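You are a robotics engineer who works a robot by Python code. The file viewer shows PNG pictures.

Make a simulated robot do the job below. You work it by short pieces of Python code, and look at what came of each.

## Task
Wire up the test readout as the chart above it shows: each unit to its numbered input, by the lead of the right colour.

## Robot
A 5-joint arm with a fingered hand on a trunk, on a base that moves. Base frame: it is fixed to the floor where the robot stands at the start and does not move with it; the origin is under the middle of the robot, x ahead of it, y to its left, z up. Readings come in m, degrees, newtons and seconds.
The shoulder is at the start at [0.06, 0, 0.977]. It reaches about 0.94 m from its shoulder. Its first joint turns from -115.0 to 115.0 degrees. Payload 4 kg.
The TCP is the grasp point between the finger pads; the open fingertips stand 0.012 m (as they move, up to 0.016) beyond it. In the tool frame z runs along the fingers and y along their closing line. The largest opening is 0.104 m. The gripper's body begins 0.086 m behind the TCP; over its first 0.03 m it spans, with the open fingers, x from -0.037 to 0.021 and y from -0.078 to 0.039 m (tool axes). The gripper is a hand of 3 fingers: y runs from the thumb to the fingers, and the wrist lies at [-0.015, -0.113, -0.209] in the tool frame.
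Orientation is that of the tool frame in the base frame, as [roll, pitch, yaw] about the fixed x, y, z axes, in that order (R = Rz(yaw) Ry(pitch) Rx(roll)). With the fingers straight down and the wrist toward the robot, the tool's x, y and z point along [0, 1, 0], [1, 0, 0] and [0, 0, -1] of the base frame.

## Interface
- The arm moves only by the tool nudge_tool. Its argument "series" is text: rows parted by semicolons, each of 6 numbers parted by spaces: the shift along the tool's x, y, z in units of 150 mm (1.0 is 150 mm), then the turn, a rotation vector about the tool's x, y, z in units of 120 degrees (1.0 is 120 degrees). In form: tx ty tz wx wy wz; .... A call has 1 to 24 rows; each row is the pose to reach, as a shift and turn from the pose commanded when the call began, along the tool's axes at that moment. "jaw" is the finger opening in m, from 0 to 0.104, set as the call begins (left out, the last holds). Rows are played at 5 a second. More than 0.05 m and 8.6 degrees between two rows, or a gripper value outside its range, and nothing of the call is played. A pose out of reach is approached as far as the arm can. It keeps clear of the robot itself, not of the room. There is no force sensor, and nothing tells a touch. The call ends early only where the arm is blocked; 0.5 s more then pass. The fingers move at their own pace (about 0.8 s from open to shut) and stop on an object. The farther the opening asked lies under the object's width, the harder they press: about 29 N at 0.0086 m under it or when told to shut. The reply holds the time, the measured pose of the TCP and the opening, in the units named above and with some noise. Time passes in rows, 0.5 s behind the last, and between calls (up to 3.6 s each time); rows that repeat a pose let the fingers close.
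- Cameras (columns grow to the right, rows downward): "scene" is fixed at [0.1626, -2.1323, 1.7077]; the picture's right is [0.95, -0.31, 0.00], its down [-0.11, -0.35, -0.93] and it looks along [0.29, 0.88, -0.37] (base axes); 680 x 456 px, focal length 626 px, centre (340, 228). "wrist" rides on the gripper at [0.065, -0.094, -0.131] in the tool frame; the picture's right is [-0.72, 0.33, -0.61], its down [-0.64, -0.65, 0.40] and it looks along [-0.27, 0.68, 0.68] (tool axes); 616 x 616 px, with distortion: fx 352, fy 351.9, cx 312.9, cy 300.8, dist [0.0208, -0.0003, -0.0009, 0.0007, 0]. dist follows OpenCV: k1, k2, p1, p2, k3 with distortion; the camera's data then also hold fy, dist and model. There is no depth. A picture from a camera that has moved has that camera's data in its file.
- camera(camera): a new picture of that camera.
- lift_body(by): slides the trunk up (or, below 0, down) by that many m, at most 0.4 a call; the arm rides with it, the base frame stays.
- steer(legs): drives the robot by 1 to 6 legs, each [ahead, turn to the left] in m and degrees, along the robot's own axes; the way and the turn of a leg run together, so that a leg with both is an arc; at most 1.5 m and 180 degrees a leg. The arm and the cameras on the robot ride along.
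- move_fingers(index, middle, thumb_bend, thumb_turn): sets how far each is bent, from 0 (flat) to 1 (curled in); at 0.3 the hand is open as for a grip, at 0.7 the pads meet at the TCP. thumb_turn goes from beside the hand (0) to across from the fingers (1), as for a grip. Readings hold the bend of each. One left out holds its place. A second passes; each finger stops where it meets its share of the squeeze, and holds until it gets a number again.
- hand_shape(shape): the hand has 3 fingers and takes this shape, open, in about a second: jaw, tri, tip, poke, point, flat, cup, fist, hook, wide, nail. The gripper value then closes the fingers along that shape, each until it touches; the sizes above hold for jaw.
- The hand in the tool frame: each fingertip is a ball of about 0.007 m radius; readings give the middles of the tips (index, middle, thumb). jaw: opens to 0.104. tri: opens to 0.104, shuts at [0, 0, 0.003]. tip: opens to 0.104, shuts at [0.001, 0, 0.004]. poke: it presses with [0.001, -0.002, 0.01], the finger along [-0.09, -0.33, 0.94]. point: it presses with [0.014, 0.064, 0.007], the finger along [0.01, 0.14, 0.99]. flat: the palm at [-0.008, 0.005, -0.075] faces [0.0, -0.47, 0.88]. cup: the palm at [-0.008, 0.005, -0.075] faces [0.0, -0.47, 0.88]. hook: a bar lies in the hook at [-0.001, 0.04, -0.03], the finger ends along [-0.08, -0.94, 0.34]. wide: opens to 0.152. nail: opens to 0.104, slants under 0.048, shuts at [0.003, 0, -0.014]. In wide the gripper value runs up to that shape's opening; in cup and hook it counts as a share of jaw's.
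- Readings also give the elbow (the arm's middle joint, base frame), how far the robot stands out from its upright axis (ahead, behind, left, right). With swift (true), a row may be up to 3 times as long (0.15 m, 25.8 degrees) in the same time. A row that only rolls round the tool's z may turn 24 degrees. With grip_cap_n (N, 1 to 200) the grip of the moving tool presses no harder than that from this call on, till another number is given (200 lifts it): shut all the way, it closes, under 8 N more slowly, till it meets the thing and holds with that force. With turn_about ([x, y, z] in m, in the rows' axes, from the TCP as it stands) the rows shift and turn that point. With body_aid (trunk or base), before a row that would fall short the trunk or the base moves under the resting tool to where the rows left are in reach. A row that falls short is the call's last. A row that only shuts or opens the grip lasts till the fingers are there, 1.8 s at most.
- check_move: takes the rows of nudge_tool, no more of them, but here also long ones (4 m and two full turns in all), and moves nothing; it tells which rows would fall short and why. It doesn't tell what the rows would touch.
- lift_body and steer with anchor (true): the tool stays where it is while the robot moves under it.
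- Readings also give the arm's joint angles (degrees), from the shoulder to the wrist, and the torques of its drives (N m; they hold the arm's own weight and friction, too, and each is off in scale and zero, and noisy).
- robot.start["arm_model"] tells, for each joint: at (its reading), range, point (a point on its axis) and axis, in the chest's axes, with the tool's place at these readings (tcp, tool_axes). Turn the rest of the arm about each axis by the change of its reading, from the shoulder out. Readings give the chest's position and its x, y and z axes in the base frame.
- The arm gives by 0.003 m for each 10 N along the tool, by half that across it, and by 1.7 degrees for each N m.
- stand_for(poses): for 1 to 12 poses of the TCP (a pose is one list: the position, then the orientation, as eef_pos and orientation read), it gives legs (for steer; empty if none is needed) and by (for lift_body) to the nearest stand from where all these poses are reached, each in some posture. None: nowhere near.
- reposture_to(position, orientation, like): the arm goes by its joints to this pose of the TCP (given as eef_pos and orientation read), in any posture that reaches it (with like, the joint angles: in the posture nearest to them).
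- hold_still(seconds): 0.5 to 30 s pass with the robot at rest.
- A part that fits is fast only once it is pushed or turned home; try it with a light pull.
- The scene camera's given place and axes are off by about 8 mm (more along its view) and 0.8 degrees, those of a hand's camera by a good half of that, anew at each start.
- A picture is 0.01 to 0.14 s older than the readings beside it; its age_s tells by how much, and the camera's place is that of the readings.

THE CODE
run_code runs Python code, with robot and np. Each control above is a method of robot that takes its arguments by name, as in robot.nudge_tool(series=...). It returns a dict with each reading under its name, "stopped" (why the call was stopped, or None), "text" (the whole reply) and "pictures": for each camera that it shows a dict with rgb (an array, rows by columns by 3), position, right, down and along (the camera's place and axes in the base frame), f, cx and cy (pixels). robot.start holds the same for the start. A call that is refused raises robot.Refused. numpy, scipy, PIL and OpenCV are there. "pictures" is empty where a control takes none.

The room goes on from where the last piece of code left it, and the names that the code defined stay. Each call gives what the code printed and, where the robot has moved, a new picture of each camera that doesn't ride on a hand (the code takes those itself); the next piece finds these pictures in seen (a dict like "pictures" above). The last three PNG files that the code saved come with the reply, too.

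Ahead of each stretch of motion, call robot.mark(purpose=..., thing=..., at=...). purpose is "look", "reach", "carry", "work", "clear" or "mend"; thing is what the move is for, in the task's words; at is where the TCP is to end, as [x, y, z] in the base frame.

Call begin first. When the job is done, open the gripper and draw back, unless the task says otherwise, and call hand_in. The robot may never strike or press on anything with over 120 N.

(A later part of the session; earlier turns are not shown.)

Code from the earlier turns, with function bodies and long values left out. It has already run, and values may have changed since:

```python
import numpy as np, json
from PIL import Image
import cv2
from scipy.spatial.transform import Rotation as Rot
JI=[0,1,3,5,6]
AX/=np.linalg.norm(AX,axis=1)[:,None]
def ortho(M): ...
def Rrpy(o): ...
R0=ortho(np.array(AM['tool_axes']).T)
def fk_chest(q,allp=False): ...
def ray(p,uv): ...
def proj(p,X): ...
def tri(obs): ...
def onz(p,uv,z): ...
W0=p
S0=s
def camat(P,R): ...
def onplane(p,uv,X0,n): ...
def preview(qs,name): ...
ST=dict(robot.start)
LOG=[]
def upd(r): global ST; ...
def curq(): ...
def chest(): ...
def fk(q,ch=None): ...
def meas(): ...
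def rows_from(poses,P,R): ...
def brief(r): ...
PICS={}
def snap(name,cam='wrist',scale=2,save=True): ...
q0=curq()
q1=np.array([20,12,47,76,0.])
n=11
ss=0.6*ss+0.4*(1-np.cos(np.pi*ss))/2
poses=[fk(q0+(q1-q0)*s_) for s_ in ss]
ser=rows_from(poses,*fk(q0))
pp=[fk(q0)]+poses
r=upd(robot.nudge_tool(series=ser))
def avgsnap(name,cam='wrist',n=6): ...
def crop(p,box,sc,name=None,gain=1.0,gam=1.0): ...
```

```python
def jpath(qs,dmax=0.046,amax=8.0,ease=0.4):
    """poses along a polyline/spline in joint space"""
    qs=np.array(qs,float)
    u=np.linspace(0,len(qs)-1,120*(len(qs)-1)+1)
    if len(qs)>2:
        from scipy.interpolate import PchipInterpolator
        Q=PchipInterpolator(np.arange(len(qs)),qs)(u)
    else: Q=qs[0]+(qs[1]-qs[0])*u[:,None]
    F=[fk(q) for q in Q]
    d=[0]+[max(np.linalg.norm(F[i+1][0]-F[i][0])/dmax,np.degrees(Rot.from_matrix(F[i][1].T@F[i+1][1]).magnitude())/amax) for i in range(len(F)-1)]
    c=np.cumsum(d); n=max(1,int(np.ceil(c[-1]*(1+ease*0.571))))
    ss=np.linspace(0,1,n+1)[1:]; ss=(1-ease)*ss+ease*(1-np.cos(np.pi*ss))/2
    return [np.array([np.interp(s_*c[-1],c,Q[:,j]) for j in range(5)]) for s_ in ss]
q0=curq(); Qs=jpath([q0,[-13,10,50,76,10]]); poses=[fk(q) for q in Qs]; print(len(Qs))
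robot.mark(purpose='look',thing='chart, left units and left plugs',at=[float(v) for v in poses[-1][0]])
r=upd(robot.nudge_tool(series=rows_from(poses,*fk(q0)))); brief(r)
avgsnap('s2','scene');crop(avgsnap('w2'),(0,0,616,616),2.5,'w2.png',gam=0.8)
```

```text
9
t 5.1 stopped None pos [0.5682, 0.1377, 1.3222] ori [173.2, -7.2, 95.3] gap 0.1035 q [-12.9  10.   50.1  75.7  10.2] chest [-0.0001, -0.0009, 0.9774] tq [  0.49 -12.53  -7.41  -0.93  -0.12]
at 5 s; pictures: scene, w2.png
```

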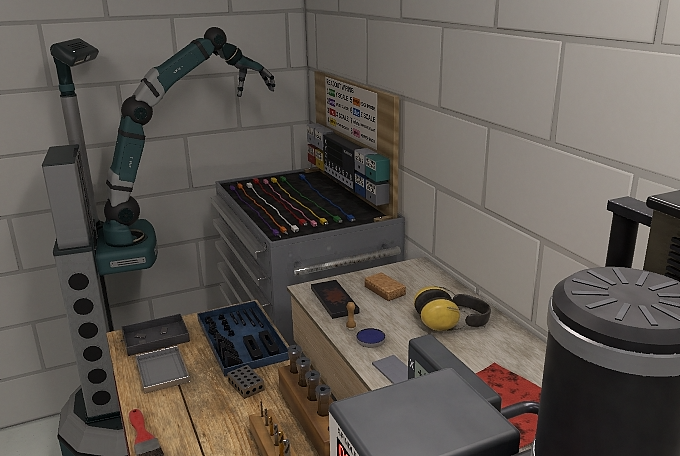

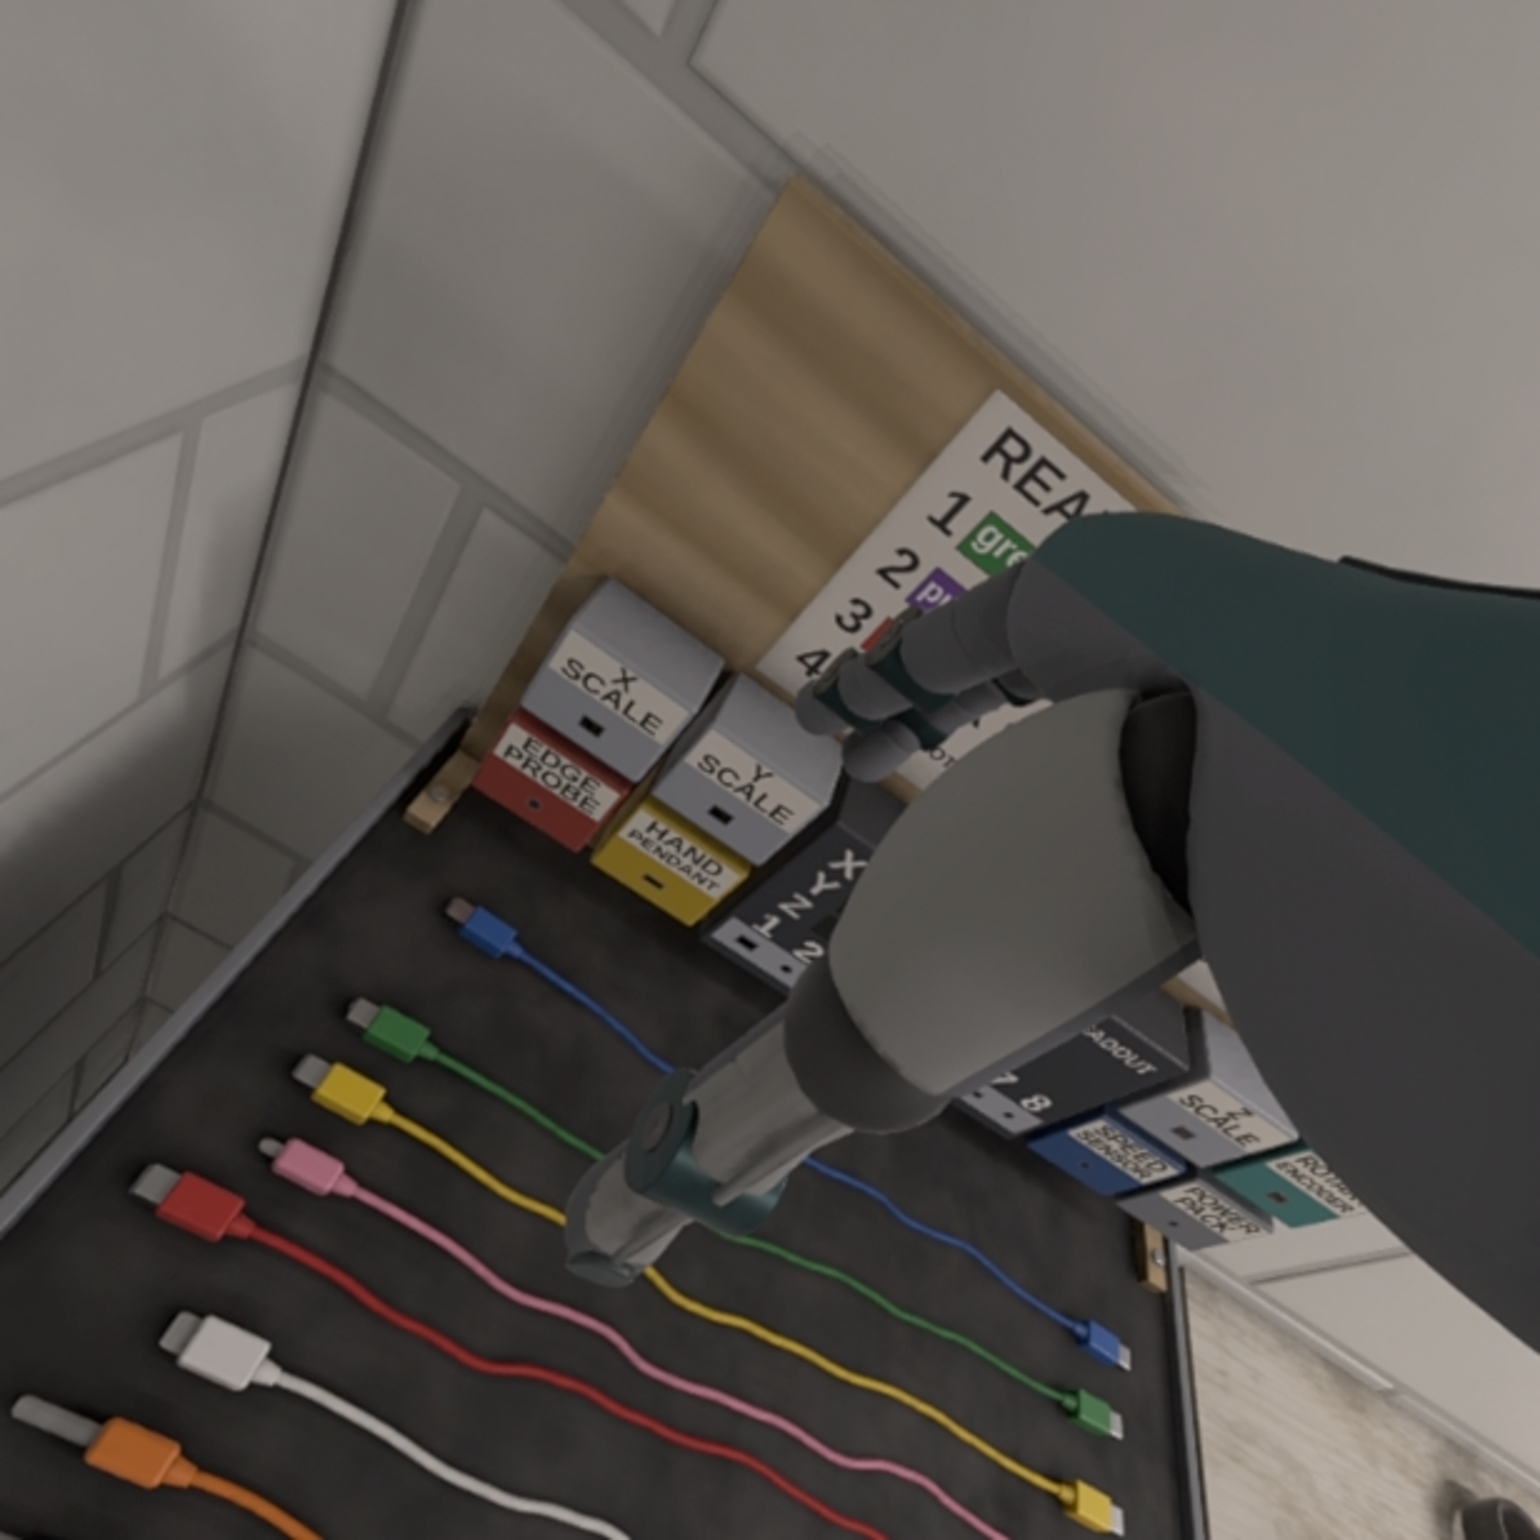

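```python
def darkc(p,uv,r=7):
    g=p['rgb'].astype(float).sum(2); u,v=int(round(uv[0])),int(round(uv[1]))
    g=g[v-r:v+r+1,u-r:u+r+1]; c=g[r-1:r+2,r-1:r+2].min()
    bg=np.median(g); w=np.clip((bg-g)/(bg-c),0,1)
    from scipy import ndimage as ndi
    lab,_=ndi.label(w>0.35); iy,ix=np.unravel_index(np.argmin(g[r-1:r+2,r-1:r+2]),(3,3)); m=lab==lab[r-1+iy,r-1+ix]
    m=ndi.binary_dilation(m); w=w*m
    yy,xx=np.mgrid[-r:r+1,-r:r+1]
    return np.array([u+(w*xx).sum()/w.sum(),v+(w*yy).sum()/w.sum()])
W1,W2=PICS['w1'],PICS['w2']
o1={'i2':(4.5,221),'i3':(38,233.5),'i4':(69,244.5),'i5':(97.5,254.5),'i6':(123.5,264),'i7':(147.7,272.3),'i8':(170,280.4),'Z':(242,268.4),'ROT':(289,288),'SPD':(214,296),'PWR':(259.5,312.3)}
o2={'X':(236.3,290),'Y':(288,325.3),'EDG':(213.2,321),'HND':(260.8,352),'i1':(298.4,377),'i2':(314,387),'i7':(391,437.5),'i8':(403,445.5),'Z':(473,452.5),'ROT':(510.3,478.5),'SPD':(433.5,465.5),'PWR':(469.5,489)}
for k in o1:
    if k!='i2': o1[k]=darkc(W1,o1[k],r=8 if k in('i3','i4') else 6 if k in('i6','i7','Z','ROT','i5') else 4)
o1['i2']=darkc(W1,(4,221),r=4)
for k in o2: o2[k]=darkc(W2,o2[k],r=6 if k in('X','Y','HND','i1','Z','ROT') else 3)
print(o1,o2)
for k in o1:
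    if k in o2: print(k,tri([(W1,o1[k]),(W2,o2[k])]))
def grid(p,box,sc,name,gam=0.7,step=10):
    im=np.array(crop(p,box,sc,gam=gam))
    for u in range(int(np.ceil(box[0]/step))*step,box[2],step):
        x=int((u-box[0]+.5)*sc); cv2.line(im,(x,0),(x,8),(0,255,255),1); cv2.putText(im,str(u),(x-12,20),0,0.4,(0,255,255))
    for v in range(int(np.ceil(box[1]/step))*step,box[3],step):
        y=int((v-box[1]+.5)*sc); cv2.line(im,(0,y),(8,y),(0,255,255),1); cv2.putText(im,str(v),(10,y+4),0,0.4,(0,255,255))
    Image.fromarray(im).save(name)
grid(W1,(180,340,300,580),6,'c1.png'); grid(W2,(0,345,230,616),6,'c2.png')
```

```text
{'i2': array([  3.6442, 221.418 ]), 'i3': array([ 37.7758, 233.5817]), 'i4': array([ 68.9157, 244.6599]), 'i5': array([ 97.4861, 254.7162]), 'i6': array([123.5778, 264.067 ]), 'i7': array([147.7664, 272.6242]), 'i8': array([169.9305, 280.473 ]), 'Z': array([241.9164, 268.4647]), 'ROT': array([288.3928, 288.2633]), 'SPD': array([214.0387, 296.2452]), 'PWR': array([259.5757, 312.3898])} {'X': array([236.0807, 290.0845]), 'Y': array([287.6968, 325.5503]), 'EDG': array([213.1948, 321.2397]), 'HND': array([260.7533, 352.2048]), 'i1': array([298.1769, 376.7583]), 'i2': array([314.0102, 387.1736]), 'i7': array([390.1294, 436.8887]), 'i8': array([402.9289, 445.6539]), 'Z': array([472.7618, 452.6904]), 'ROT': array([510.4391, 478.4901]), 'SPD': array([433.529 , 465.7464]), 'PWR': array([468.8694, 489.0781])}
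i2 (array([0.8131, 0.0231, 1.0283]), [0.0005581956614936751, 0.0005581956614934598])
i7 (array([ 0.8257, -0.1314,  1.0337]), [0.0005407372024828102, 0.0005407372024829721])
i8 (array([ 0.8321, -0.1627,  1.0298]), [0.00022495753939347988, 0.00022495753939356851])
Z (array([ 0.8384, -0.2314,  1.1107]), [0.0002098867656724376, 0.0002098867656722617])
ROT (array([ 0.8461, -0.3135,  1.1121]), [8.559503671228585e-05, 8.55950367120553e-05])
SPD (array([ 0.8387, -0.2313,  1.0308]), [0.00022885555667152873, 0.0002288555566713712])
PWR (array([ 0.8479, -0.3151,  1.0308]), [4.2770082680870646e-05, 4.27700826808229e-05])
at 5 s; pictures: c1.png, c2.png
```

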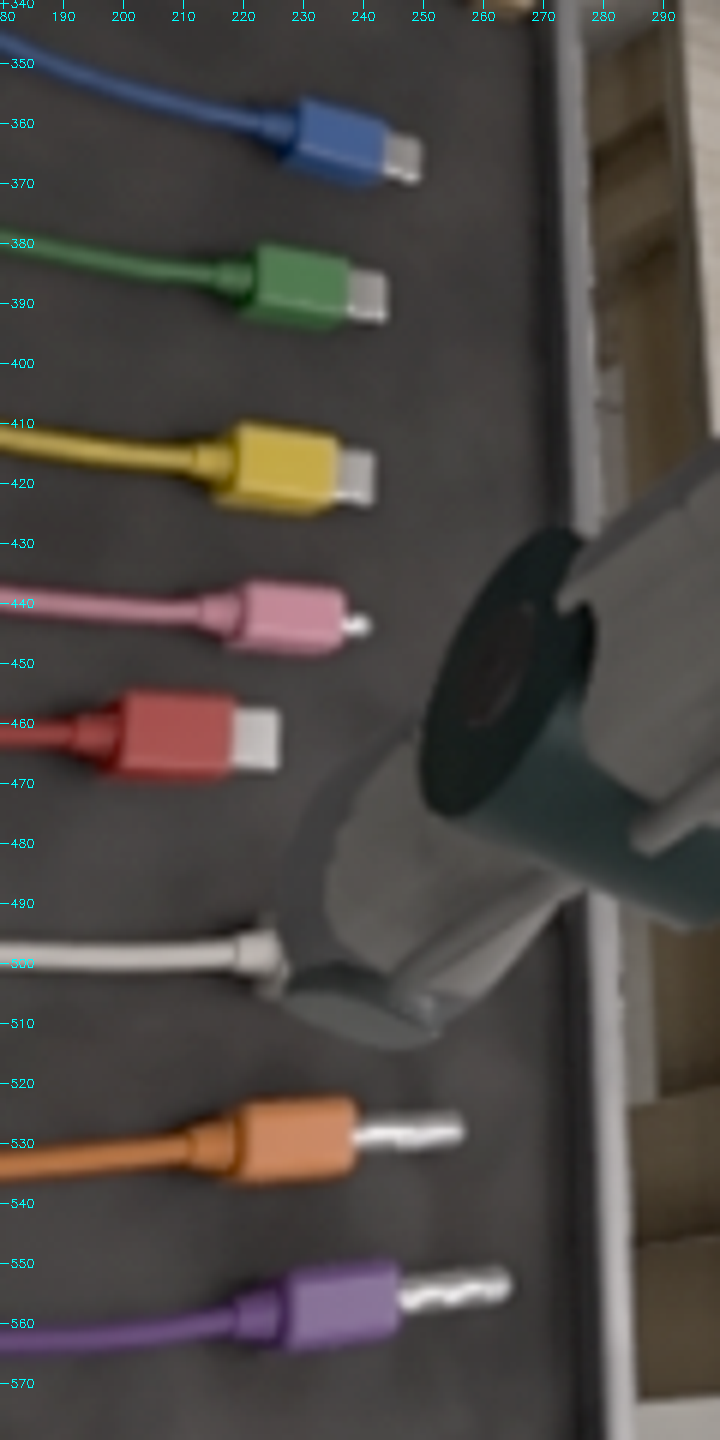

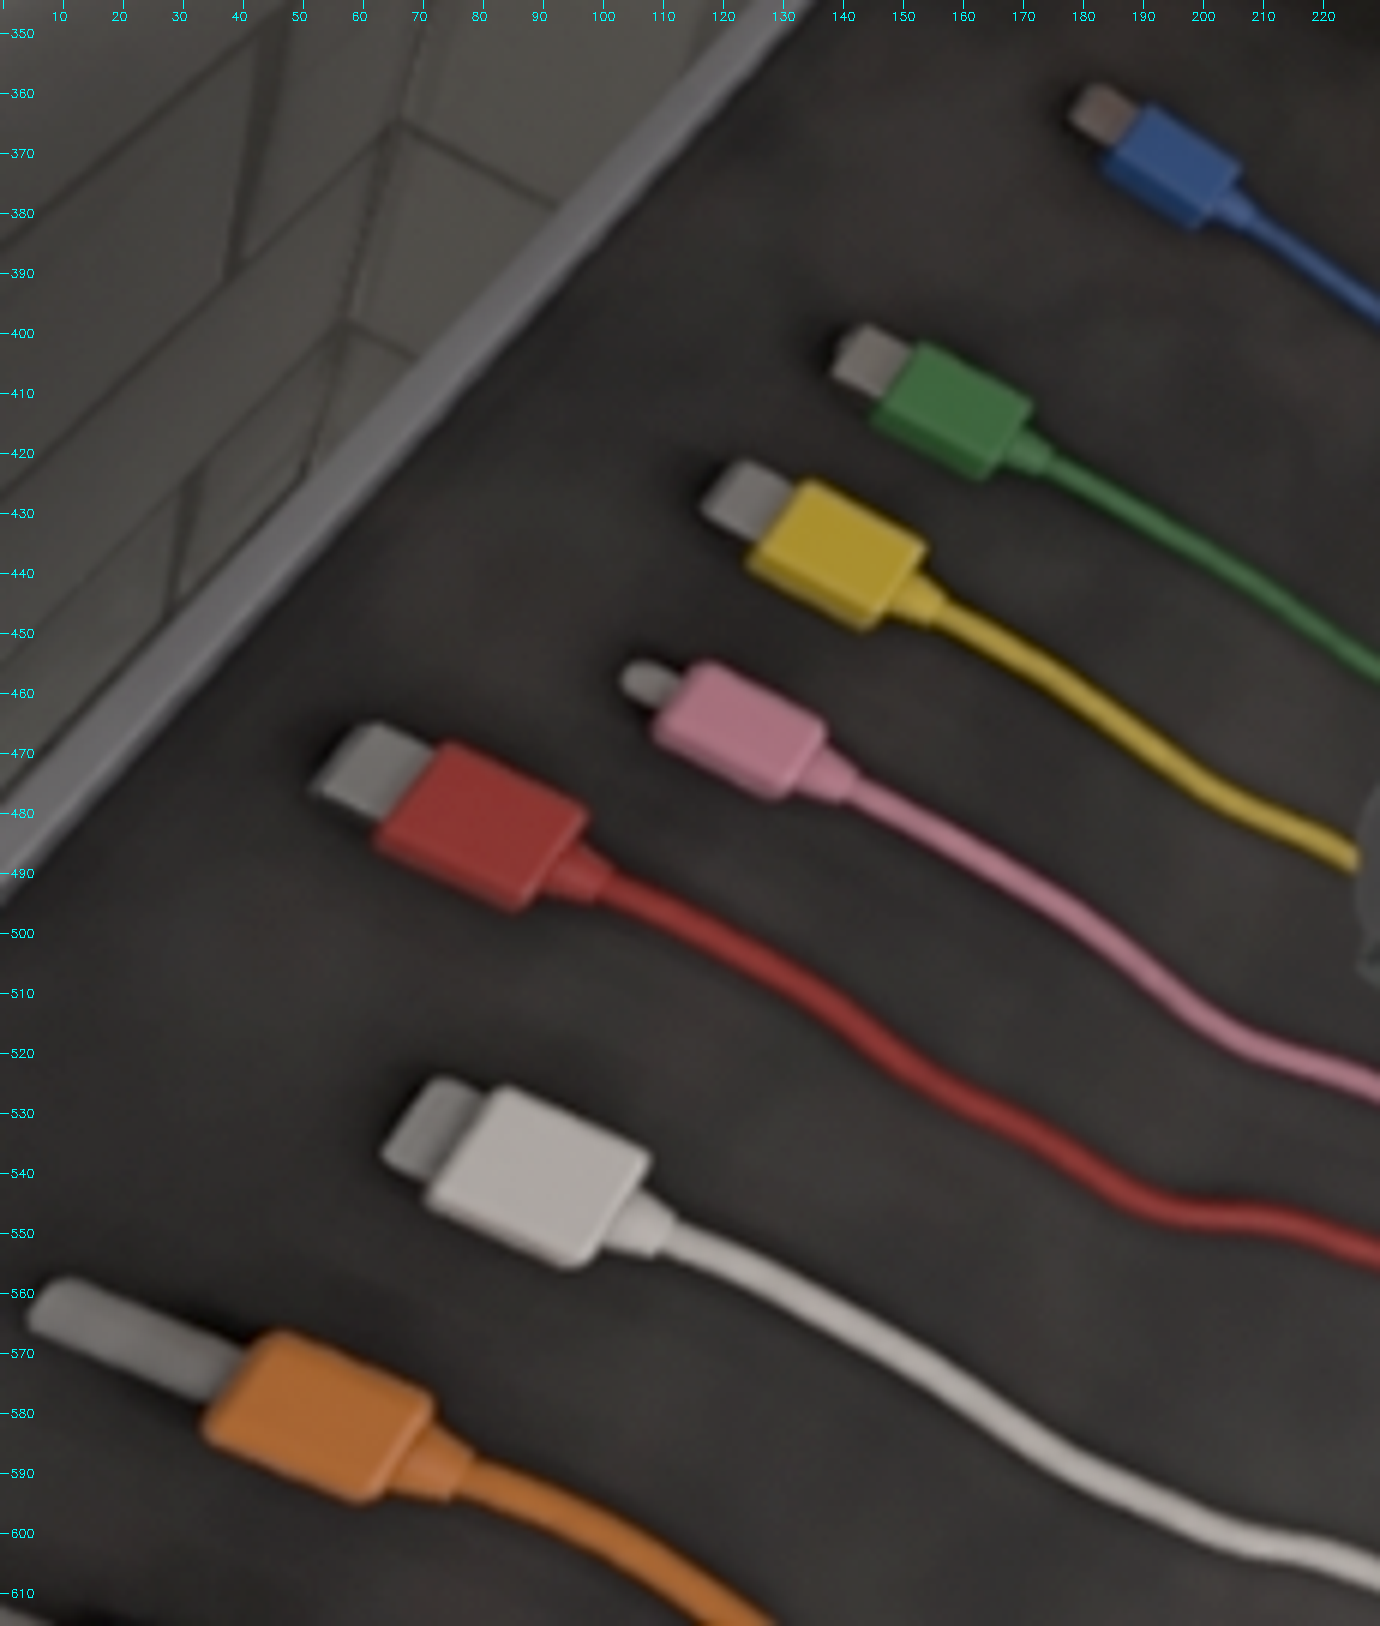

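```python
grid(W2,(400,490,490,616),10,'c2.png')
Zs=tri([(W1,o1['Z']),(W2,o2['Z'])])[0]
print('blue',tri([(W1,(236,361.8)),(W2,(440.3,536))]))
print('green',tri([(W1,(229.5,386.2)),(W2,(437,564.3))]))
print('yel',tri([(W1,(227,416.8)),(W2,(436.3,601))]))
for z in (0.965,0.975):
  for nm,pts in dict(yellow=[(134,424.5),(154,435),(145.5,447),(125,436)],red=[(74,468),(97.5,480),(86.5,494.5),(62.5,482.5)],white=[(83,525),(108,537.5),(96,555),(70.5,543.5)],orange=[(45,566),(72,577.5),(60.5,595),(33,583)],pink=[(116,454.5),(137.5,465),(129.5,477),(108.5,466.5)]).items():
    C=np.array([onz(W2,uv,z) for uv in pts]); print(z,nm,C.mean(0),np.linalg.norm(C-np.roll(C,-1,0),axis=1))
# room
for nm,uv in dict(corner_wall=(307,67),).items(): print(ray(S0,uv))
print('wallcorner',tri([(S0,(307,67)),(W2,(126,144))]))
print('wallcorner2',tri([(S0,(307,121)),(W2,(98,252))]))
print('board top L',tri([(S0,(315,71)),(W2,(316,71))]))
print('board top R',tri([(S0,(397,96)),(W1,(437,177))]))
print('cab front right',tri([(S0,(271,242)),(W1,(284,589))]))
print('bench corner',tri([(S0,(288,286)),(W1,(309,577)),(W0,(87,294))]))
print('cart corners',tri([(S0,(255,300)),(W0,(123,344))]),tri([(S0,(107,332)),(W0,(275,526))]))
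```

```text
blue (array([ 0.7794, -0.3153,  0.9702]), [0.0005854901796677426, 0.000585490179667391])
green (array([ 0.7335, -0.3093,  0.9712]), [0.00035851412258154663, 0.0003585141225814581])
yel (array([ 0.6873, -0.3141,  0.9677]), [5.8479813249333036e-05, 5.847981324930325e-05])
0.965 yellow [0.6351 0.1837 0.965 ] [0.0277 0.0167 0.0277 0.0163]
0.965 red [0.5655 0.2007 0.965 ] [0.0277 0.0156 0.0272 0.0156]
0.965 white [0.5305 0.1543 0.965 ] [0.0283 0.0159 0.0271 0.0164]
0.965 orange [0.4943 0.1586 0.965 ] [0.0268 0.0132 0.0265 0.0128]
0.965 pink [0.5991 0.176  0.965 ] [0.0274 0.0144 0.0262 0.014 ]
0.975 yellow [0.6314 0.1836 0.975 ] [0.0271 0.0164 0.0271 0.0159]
0.975 red [0.5633 0.2002 0.975 ] [0.0271 0.0153 0.0267 0.0153]
0.975 white [0.529  0.1548 0.975 ] [0.0277 0.0155 0.0266 0.0161]
0.975 orange [0.4935 0.159  0.975 ] [0.0262 0.0129 0.026  0.0125]
0.975 pink [0.5961 0.1761 0.975 ] [0.0268 0.0141 0.0257 0.0137]
(array([ 0.1626, -2.1323,  1.7077]), array([ 0.2628,  0.957 , -0.1228]))
wallcorner (array([0.7763, 0.341 , 1.3184]), [0.09705030169486237, 0.0970503016948628])
wallcorner2 (array([0.7771, 0.3437, 1.1347]), [0.07178405139543267, 0.0717840513954326])
board top L (array([0.8543, 0.2773, 1.3704]), [0.011895677449948213, 0.011895677449948084])
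board top R (array([ 0.9215, -0.3766,  1.3718]), [0.014639300065654809, 0.014639300065654316])
cab front right (array([ 0.4989, -0.4225,  0.9803]), [0.011145055333147741, 0.011145055333147674])
bench corner (array([ 0.5103, -0.5523,  0.8864]), [0.018673860848870773, 0.010552488403583419, 0.011935585738013597])
cart corners (array([ 0.4176, -0.5676,  0.8705]), [0.010326657656872795, 0.01032665765687296]) (array([ 0.0251, -0.6092,  0.8704]), [0.008985811426663545, 0.008985811426663461])
at 5 s; pictures: c2.png
```

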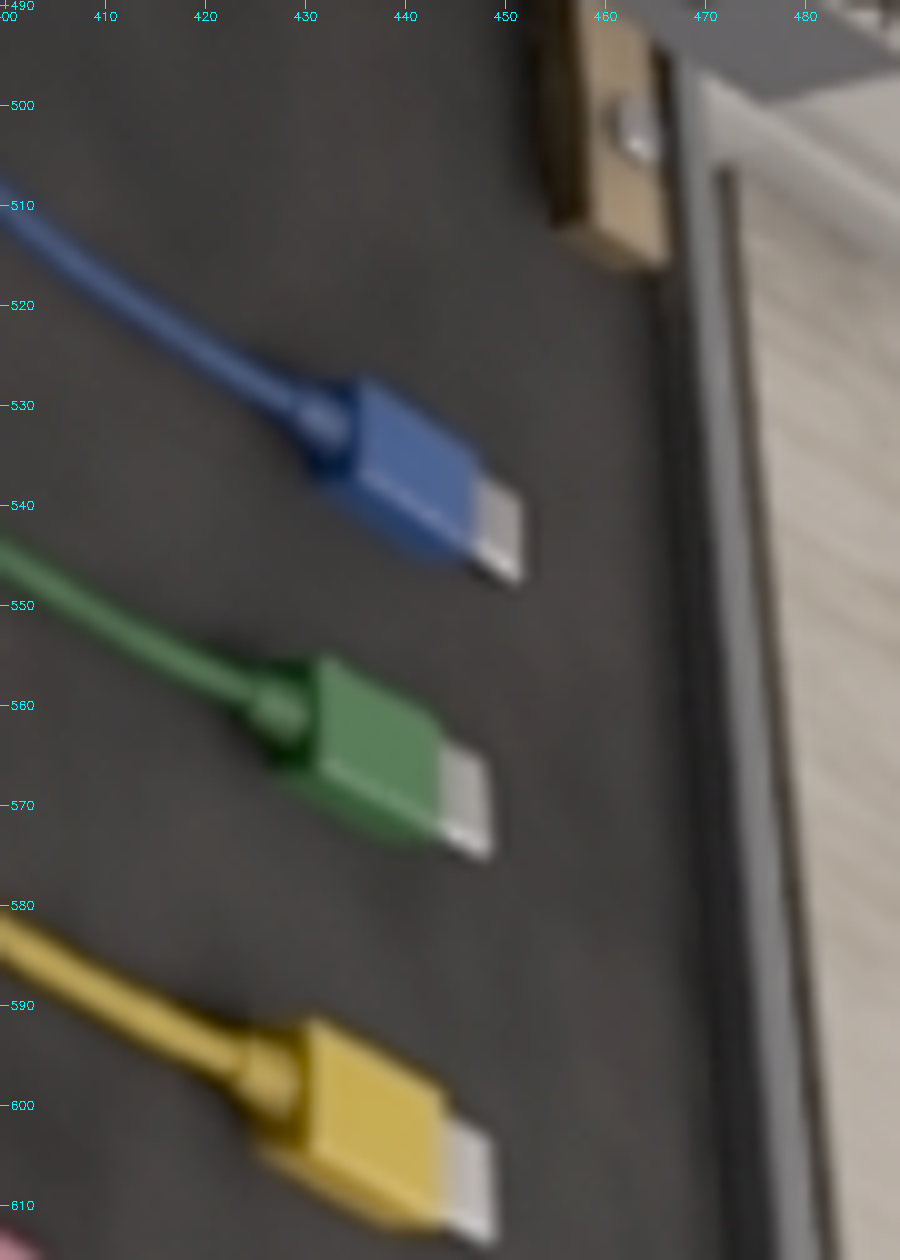

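```python
def hint(a,b):
    (o1_,v1),(o2_,v2)=a,b
    t=np.linalg.solve(np.stack([v1[:2],-v2[:2]],1),(o2_-o1_)[:2]); return o1_+t[0]*v1,o2_+t[1]*v2
print('wall corner',hint(ray(S0,(307,67)),ray(W2,(126,144))),hint(ray(S0,(307,121)),ray(W2,(98,252))))
SOCK={k:tri([(W1,o1[k]),(W2,o2[k])])[0] for k in ('i2','i8','Z','ROT','SPD','PWR')}
A=np.array(list(SOCK.values())); k_=np.polyfit(A[:,1],A[:,0],1); print(k_,np.degrees(np.arctan(-k_[0])))
N=np.array([1,-k_[0],0]);N/=np.linalg.norm(N);T=np.array([-N[1],N[0],0]);X0=A.mean(0)
def pf(X): X=np.array(X); return np.stack([(X-X0)@N,X@T,X[...,2]],-1)
for k in o1:
    X=onplane(W1,o1[k],X0,N); print('1',k,X,pf(X)); SOCK.setdefault(k,X)
for k in o2:
    X=onplane(W2,o2[k],X0,N); print('2',k,X,pf(X)); SOCK.setdefault(k,X)
print('chart BR',pf(tri([(W1,(284,230)),(W2,(486,410))])[0]))
for nm,p_,uv in [('X top front L',W2,(221.5,256)),('X top front R',W2,(270.5,289)),('X bot L',W2,(208,283)),('readout top R',W1,(228,234)),('Z top front L',W1,(239,238)),('Z top front R',W1,(284,259)),('Z bot L',W1,(212,265))]:
    print(nm,pf(onplane(p_,uv,X0,N)))
for zt_ in (1.165,):
  for nm,p_,uv in [('X top back L',W2,(243.5,231)),('X top back R',W2,(289,264)),('readout back R',W1,(229,209)),('Z back L',W1,(239,212)),('Z back R',W1,(283,232))]:
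    print(nm,pf(onz(p_,uv,zt_)))
print('chart TR',pf(hint(ray(W1,(381,132)),ray(S0,(377,93)))[0]))
LP=dict(blue=(195.5,371),green=(158.7,411.5),yellow=(139.6,435.6),pink=(123,465.8),red=(80,481.3),white=(89.4,540.2),orange=(52.6,580.4))
RP=dict(blue=(236,361.8),green=(229.5,386.2),yellow=(227,416.8),pink=(228.5,441.8),red=(209,461.5),orange=(229,529),purple=(236.5,557))
for k in LP: print('L',k,onz(W2,LP[k],0.97),pf(onz(W2,LP[k],0.97)))
for k in RP: print('R',k,onz(W1,RP[k],0.97),pf(onz(W1,RP[k],0.97)))
crop(PICS['s2'],(190,20,300,110),12,'c1.png',gam=0.6)
```

```text
wall corner (array([0.8735, 0.4561, 1.3757]), array([0.8735, 0.4561, 1.1179])) (array([0.8673, 0.4501, 1.1502]), array([0.8673, 0.4501, 0.8927]))
[-0.1002  0.8155] 5.721045511563319
1 i2 [0.8132 0.0232 1.0274] [-0.     -0.058   1.0274]
1 i3 [ 0.8163 -0.0078  1.0277] [-0.     -0.0892  1.0277]
1 i4 [ 0.8194 -0.0389  1.028 ] [-0.     -0.1204  1.028 ]
1 i5 [ 0.8225 -0.07    1.0286] [ 0.     -0.1517  1.0286]
1 i6 [ 0.8256 -0.101   1.0289] [ 0.     -0.1828  1.0289]
1 i7 [ 0.8287 -0.132   1.0293] [ 0.     -0.214   1.0293]
1 i8 [ 0.8318 -0.1627  1.0298] [ 0.     -0.2448  1.0298]
1 Z [ 0.8387 -0.2316  1.1101] [ 0.     -0.3141  1.1101]
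1 ROT [ 0.847  -0.3141  1.1112] [ 0.     -0.397   1.1112]
1 SPD [ 0.8387 -0.2314  1.0305] [ 0.     -0.3138  1.0305]
1 PWR [ 0.847  -0.3145  1.0317] [-0.     -0.3974  1.0317]
2 X [0.7946 0.2087 1.1081] [-0.      0.1285  1.1081]
2 Y [0.8031 0.1242 1.1085] [0.     0.0435 1.1085]
2 EDG [0.7946 0.2089 1.0276] [0.     0.1286 1.0276]
2 HND [0.803  0.1245 1.0285] [0.     0.0439 1.0285]
2 i1 [0.8101 0.0541 1.029 ] [ 0.     -0.0269  1.029 ]
2 i2 [0.8132 0.0233 1.0291] [ 0.     -0.0579  1.0291]
2 i7 [ 0.8289 -0.1336  1.031 ] [ 0.     -0.2156  1.031 ]
2 i8 [ 0.8318 -0.1623  1.0305] [-0.     -0.2444  1.0305]
2 Z [ 0.8387 -0.2315  1.1107] [-0.     -0.314   1.1107]
2 ROT [ 0.847  -0.3146  1.1114] [-0.     -0.3974  1.1114]
2 SPD [ 0.8386 -0.231   1.0312] [-0.     -0.3134  1.0312]
2 PWR [ 0.8469 -0.3139  1.0319] [ 0.     -0.3967  1.0319]
chart BR [ 0.1629 -0.4175  1.0799]
X top front L [0.     0.1676 1.1429]
X top front R [0.     0.0941 1.1453]
X bot L [0.     0.164  1.0888]
readout top R [ 0.     -0.265   1.1562]
Z top front L [-0.     -0.2797  1.1583]
Z top front R [ 0.     -0.3509  1.1603]
Z bot L [ 0.     -0.2768  1.0929]
X top back L [0.0398 0.1649 1.165 ]
X top back R [0.0407 0.0921 1.165 ]
readout back R [ 0.0356 -0.2597  1.165 ]
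Z back L [ 0.0403 -0.2745  1.165 ]
Z back R [ 0.0487 -0.3484  1.165 ]
chart TR [ 0.0613 -0.3539  1.3511]
L blue [0.7478 0.1824 0.97  ] [-0.0492  0.1069  0.97  ]
L green [0.6696 0.1851 0.97  ] [-0.1267  0.1174  0.97  ]
L yellow [0.6332 0.1838 0.97  ] [-0.1631  0.1198  0.97  ]
L pink [0.5975 0.176  0.97  ] [-0.1993  0.1156  0.97  ]
L red [0.5642 0.2006 0.97  ] [-0.2301  0.1433  0.97  ]
L white [0.5296 0.1546 0.97  ] [-0.269   0.1011  0.97  ]
L orange [0.4937 0.1589 0.97  ] [-0.3043  0.1089  0.97  ]
R blue [ 0.7802 -0.3155  0.97  ] [-0.0666 -0.3917  0.97  ]
R green [ 0.7346 -0.31    0.97  ] [-0.1114 -0.3816  0.97  ]
R yellow [ 0.6863 -0.3129  0.97  ] [-0.1598 -0.3798  0.97  ]
R pink [ 0.6515 -0.3208  0.97  ] [-0.1951 -0.3841  0.97  ]
R red [ 0.621  -0.2955  0.97  ] [-0.223 -0.356  0.97 ]
R orange [ 0.5474 -0.3375  0.97  ] [-0.3004 -0.3904  0.97  ]
R purple [ 0.5193 -0.3524  0.97  ] [-0.3299 -0.4024  0.97  ]
at 5 s; pictures: c1.png
```

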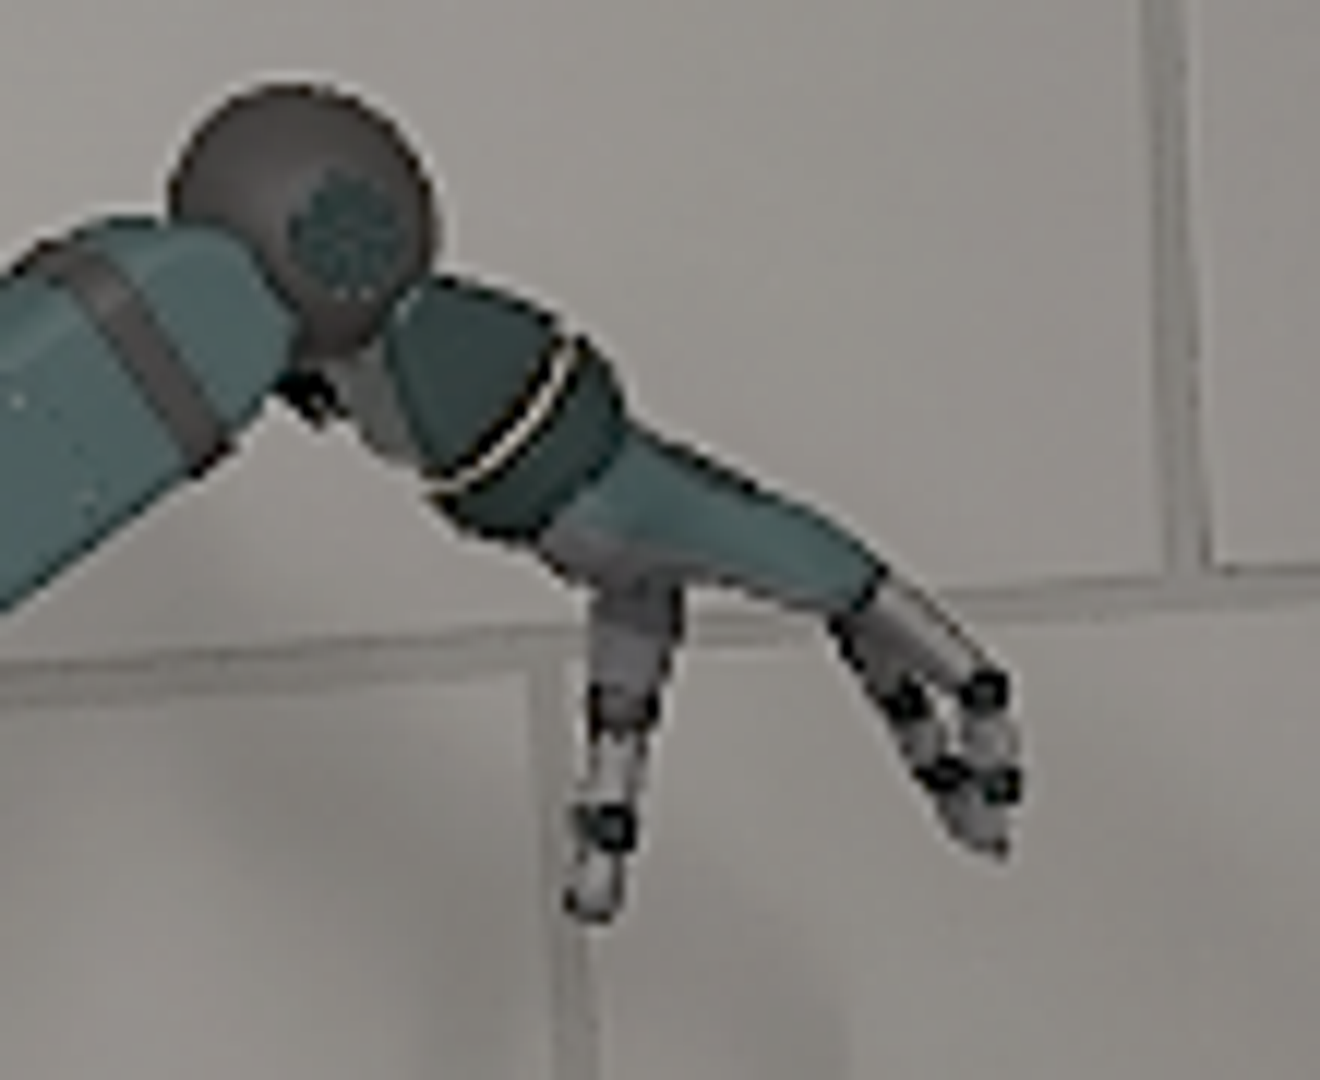

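```python
AT=R0.T@AX[4]; HT=np.cross(AT,[1,0,0]); HV=np.stack([[1,0,0],HT,AT]); print(HV)
def tips(): return np.array(ST['fingertips'])
FT=[]
def fingers(**kw):
    r=upd(robot.move_fingers(**kw)); FT.append((r['bend'],tips())); print('bend',r['bend'],'stopped',r['stopped'],'gap',r['finger_gap'],'\n tips tool',(tips()*1000).round(1).tolist(),'\n XHD',(tips()@HV.T*1000).round(1).tolist()); return r
robot.mark(purpose='reach',thing='first lead (pre-shape the pinch)',at=ST['eef_pos'])
r=fingers(index=0.80,middle=0.80,thumb_bend=0.45)
print(r['text'])
crop(avgsnap('s3','scene'),(220,35,290,105),14,'c1.png',gam=0.6)
crop(avgsnap('w3'),(200,180,616,520),3.5,'c2.png',gam=0.6)
```

```text
[[ 1.      0.      0.    ]
 [ 0.      0.7986 -0.6018]
 [-0.      0.6018  0.7986]]
bend [0.73, 0.76, 0.49, 0.98] stopped None gap 0.026 
 tips tool [[5.2, -0.1, 0.2], [-10.1, 1.0, -10.7], [2.6, -41.3, 3.1]] 
 XHD [[5.2, -0.2, 0.1], [-10.1, 7.2, -7.9], [2.6, -34.8, -22.4]]
time_s: 6.4
eef_pos: [0.5684, 0.1393, 1.322]
orientation: [173.3, -7.2, 95.4]
finger_gap: 0.026
shape: fingers
bend: [0.73, 0.76, 0.49, 0.98]
fingertips: [[0.0052, -0.0001, 0.0002], [-0.0101, 0.001, -0.0107], [0.0026, -0.0413, 0.0031]]
joint angles: [-13.0, 10.1, 0.0, 49.9, 0.0, 75.8, 10.4]
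joint torques: [0.96, -13.15, -1.22, -7.17, -0.09, -1.01, -0.15]
elbow: [0.1548, 0.0237, 1.3029]
trunk travel left (down, up): [-0.49, 0.5]
robot x, y, heading: [-0.0021, 0.0021, 0.1]
stands out: [0.617, 0.286, 0.326, 0.326]
chest position: [-0.0001, -0.0008, 0.9774]
chest axes: [[1.0, 0.0, 0.0], [0.0, 1.0, -0.0001], [0.0, 0.0001, 1.0]]
at 6 s; pictures: scene, c1.png, c2.png
```

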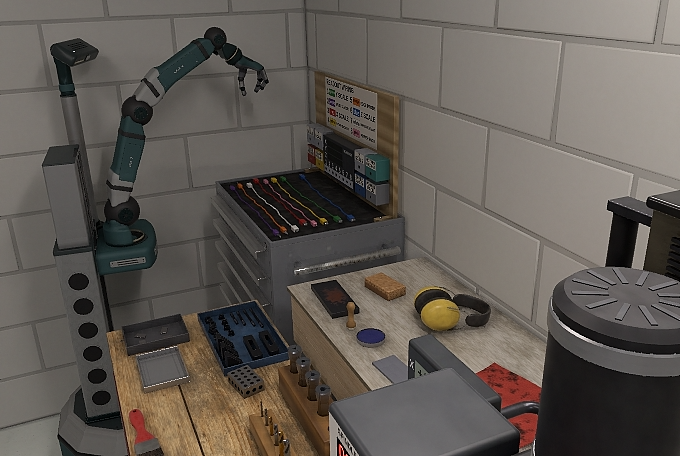

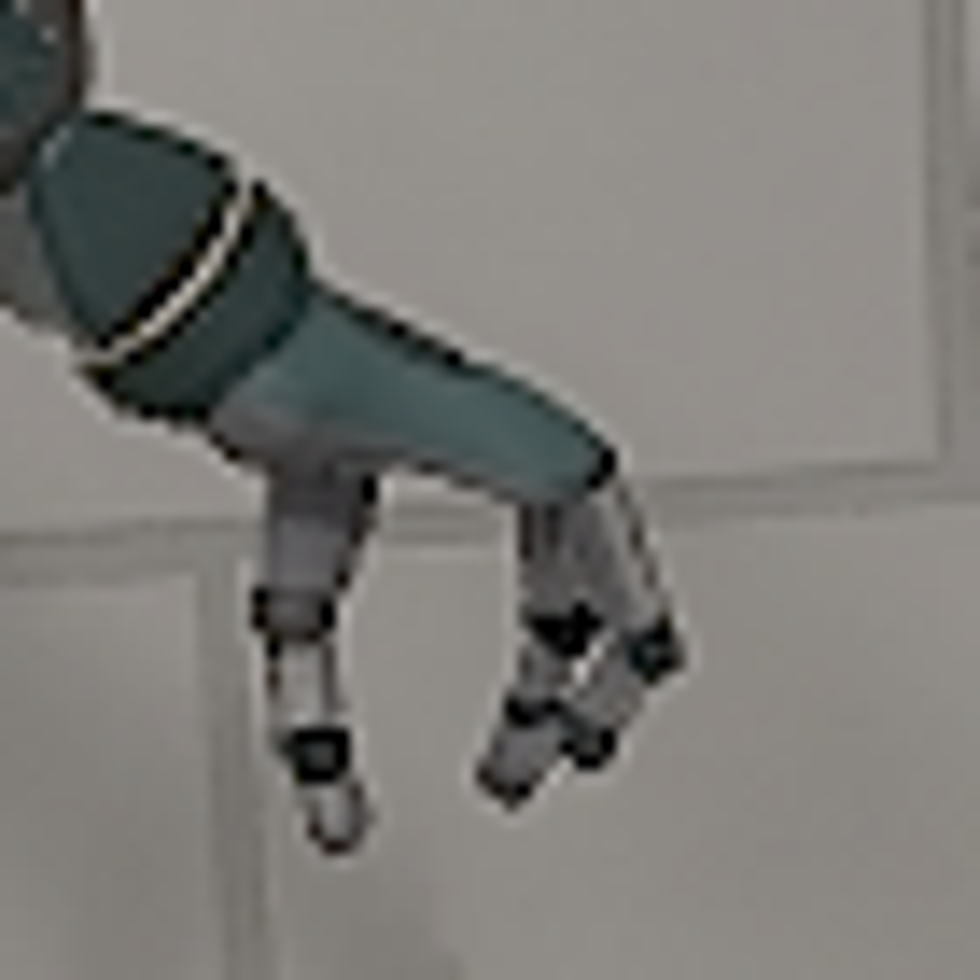

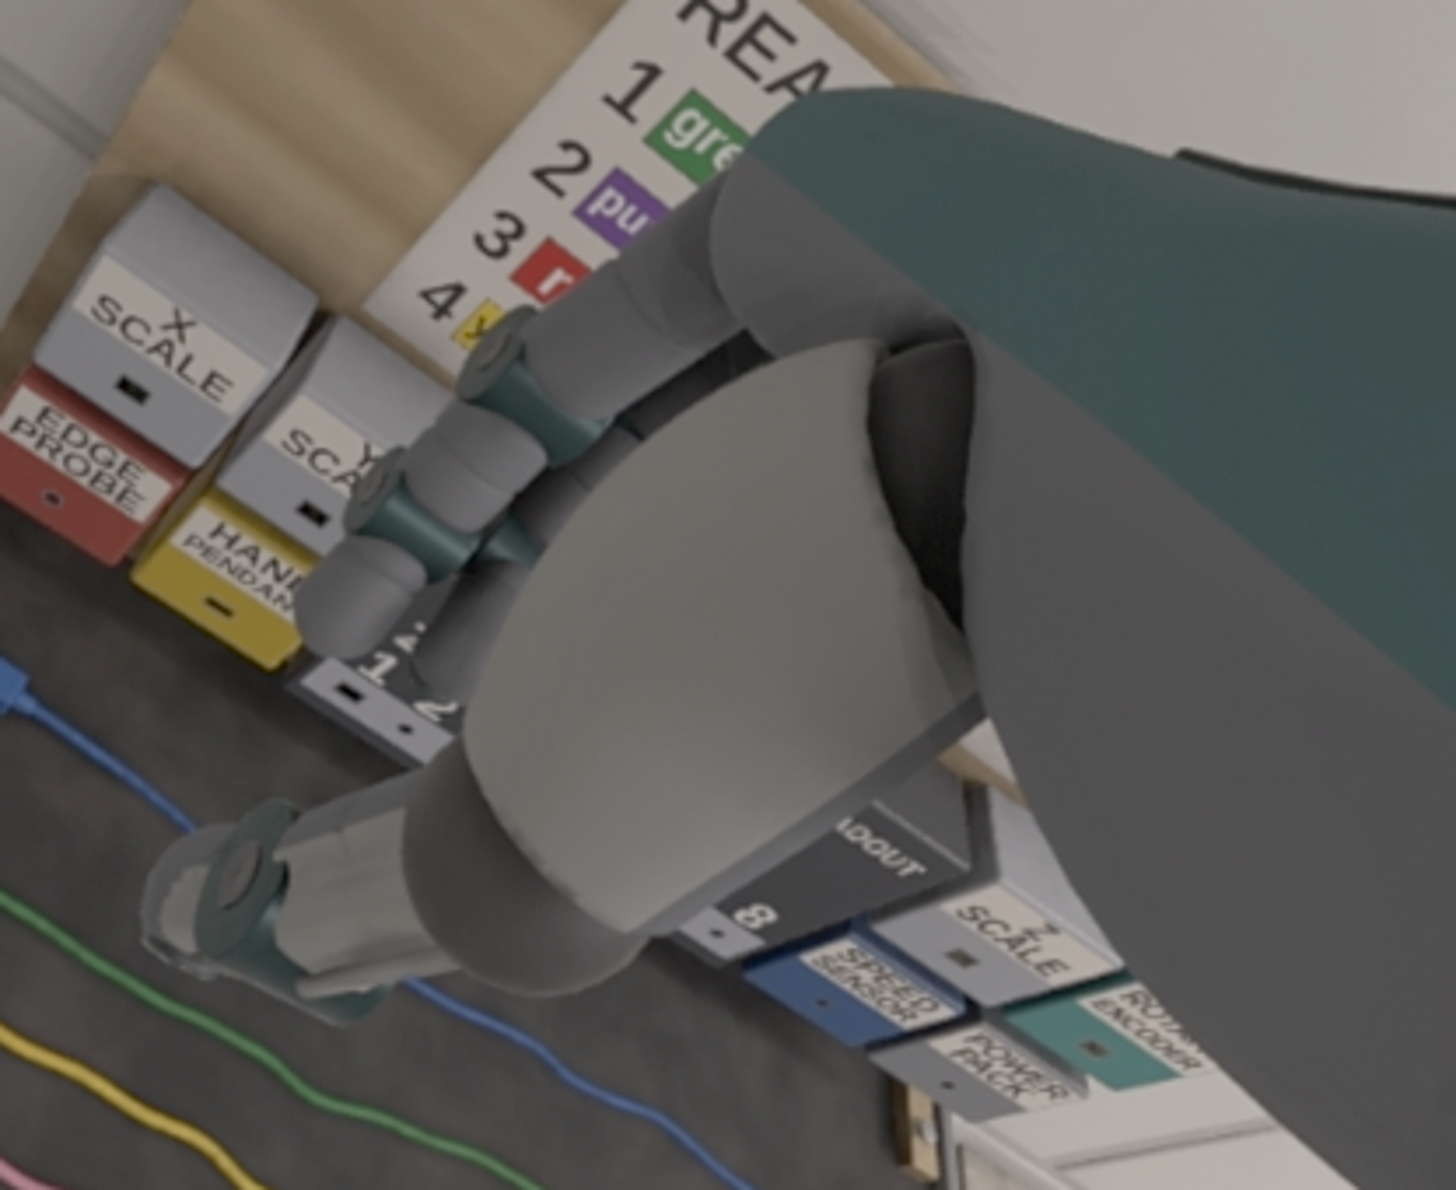

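```python
rs=[robot.camera(camera='wrist') for _ in range(8)]
print(rs[0].keys())
for r_ in rs: print(r_['pictures']['wrist']['position'],r_['pictures']['wrist']['along'],r_['pictures']['wrist']['age_s'])
print(robot.check_move(series='0 0 0 0 0 0')['text'])
r=upd(robot.hold_still(seconds=0.5)); print(r['text'])
for _ in range(2): print(robot.camera(camera='wrist')['pictures']['wrist']['position'])
```

```text
dict_keys(['stopped', 'text', 'taken', 'pictures'])
[0.4544 0.1783 1.4484] [ 0.7732 -0.1183 -0.6231] 0.033
[0.4544 0.1783 1.4484] [ 0.7732 -0.1183 -0.6231] 0.033
[0.4544 0.1783 1.4484] [ 0.7732 -0.1183 -0.6231] 0.033
[0.4544 0.1783 1.4484] [ 0.7732 -0.1183 -0.6231] 0.033
[0.4544 0.1783 1.4484] [ 0.7732 -0.1183 -0.6231] 0.033
[0.4544 0.1783 1.4484] [ 0.7732 -0.1183 -0.6231] 0.033
[0.4544 0.1783 1.4484] [ 0.7732 -0.1183 -0.6231] 0.033
[0.4544 0.1783 1.4484] [ 0.7732 -0.1183 -0.6231] 0.033
every row is in reach
fingertips at the last pose, as now bent (base frame): [[0.568, 0.144, 1.324], [0.568, 0.128, 1.332], [0.527, 0.139, 1.316]]
time_s: 6.9
eef_pos: [0.5684, 0.1393, 1.322]
orientation: [173.3, -7.2, 95.4]
finger_gap: 0.0191
shape: fingers
bend: [0.77, 0.8, 0.55, 0.98]
fingertips: [[0.0045, -0.0078, -0.0076], [-0.0099, -0.0099, -0.0157], [0.0026, -0.0413, 0.0031]]
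joint angles: [-13.0, 10.1, 0.0, 49.9, 0.0, 75.8, 10.4]
joint torques: [1.18, -13.17, -1.3, -7.19, -0.08, -0.99, -0.15]
elbow: [0.1548, 0.0237, 1.3029]
trunk travel left (down, up): [-0.49, 0.5]
robot x, y, heading: [-0.0021, 0.0021, 0.1]
stands out: [0.609, 0.286, 0.326, 0.326]
chest position: [-0.0001, -0.0008, 0.9774]
chest axes: [[1.0, 0.0, 0.0], [0.0, 1.0, -0.0001], [0.0, 0.0001, 1.0]]
[0.4544 0.1783 1.4484]
[0.4544 0.1783 1.4484]
at 7 s; pictures: scene
```

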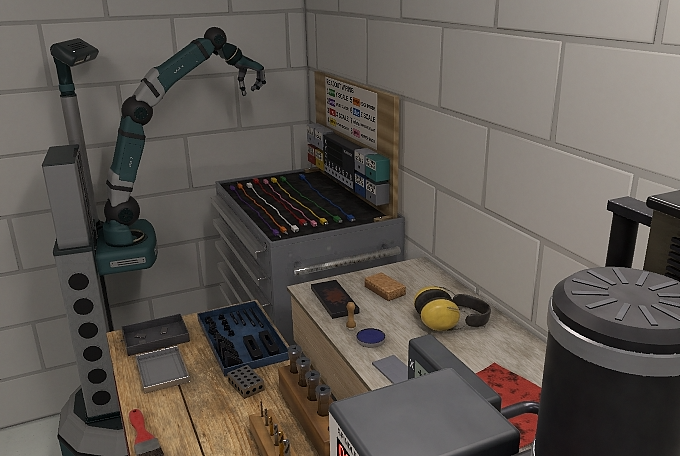

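```python
a=robot.camera(camera='wrist')['pictures']['wrist']['rgb'];b=robot.camera(camera='wrist')['pictures']['wrist']['rgb'];print(np.abs(a.astype(float)-b).mean())
print(robot.check_move(series='0 0 0 0 0 0')['text'], (tips()@HV.T*1000))
grid(avgsnap('s4','scene'),(225,45,285,105),18,'c1.png',gam=0.6,step=5)
grid(avgsnap('w4'),(220,200,440,480),5,'c2.png',gam=0.6)
TC=camat(np.zeros(3),np.eye(3))
print(proj(TC,tips()),proj(TC,FT[0][1]),proj(TC,np.array(robot.start['fingertips'])))
P_,R_=meas(); print(proj(S0,P_+tips()@R_.T))
```

```text
9.976128106201157
every row is in reach
fingertips at the last pose, as now bent (base frame): [[0.559, 0.142, 1.331], [0.557, 0.126, 1.336], [0.527, 0.139, 1.316]] [[  4.5     -1.6555 -10.7639]
 [ -9.9      1.5421 -18.4963]
 [  2.6    -34.8492 -22.3794]]
[[304.4002 372.0117]
 [337.3046 390.0403]
 [263.8432 446.8783]] [[299.185  362.7813]
 [337.0786 373.6725]
 [263.8432 446.8783]] [[330.2262 287.671 ]
 [348.4754 306.3193]
 [250.9243 494.9193]]
[[246.6534  94.1135]
 [246.9124  93.1534]
 [238.2482  98.8168]]
at 7 s; pictures: scene, c1.png, c2.png
```

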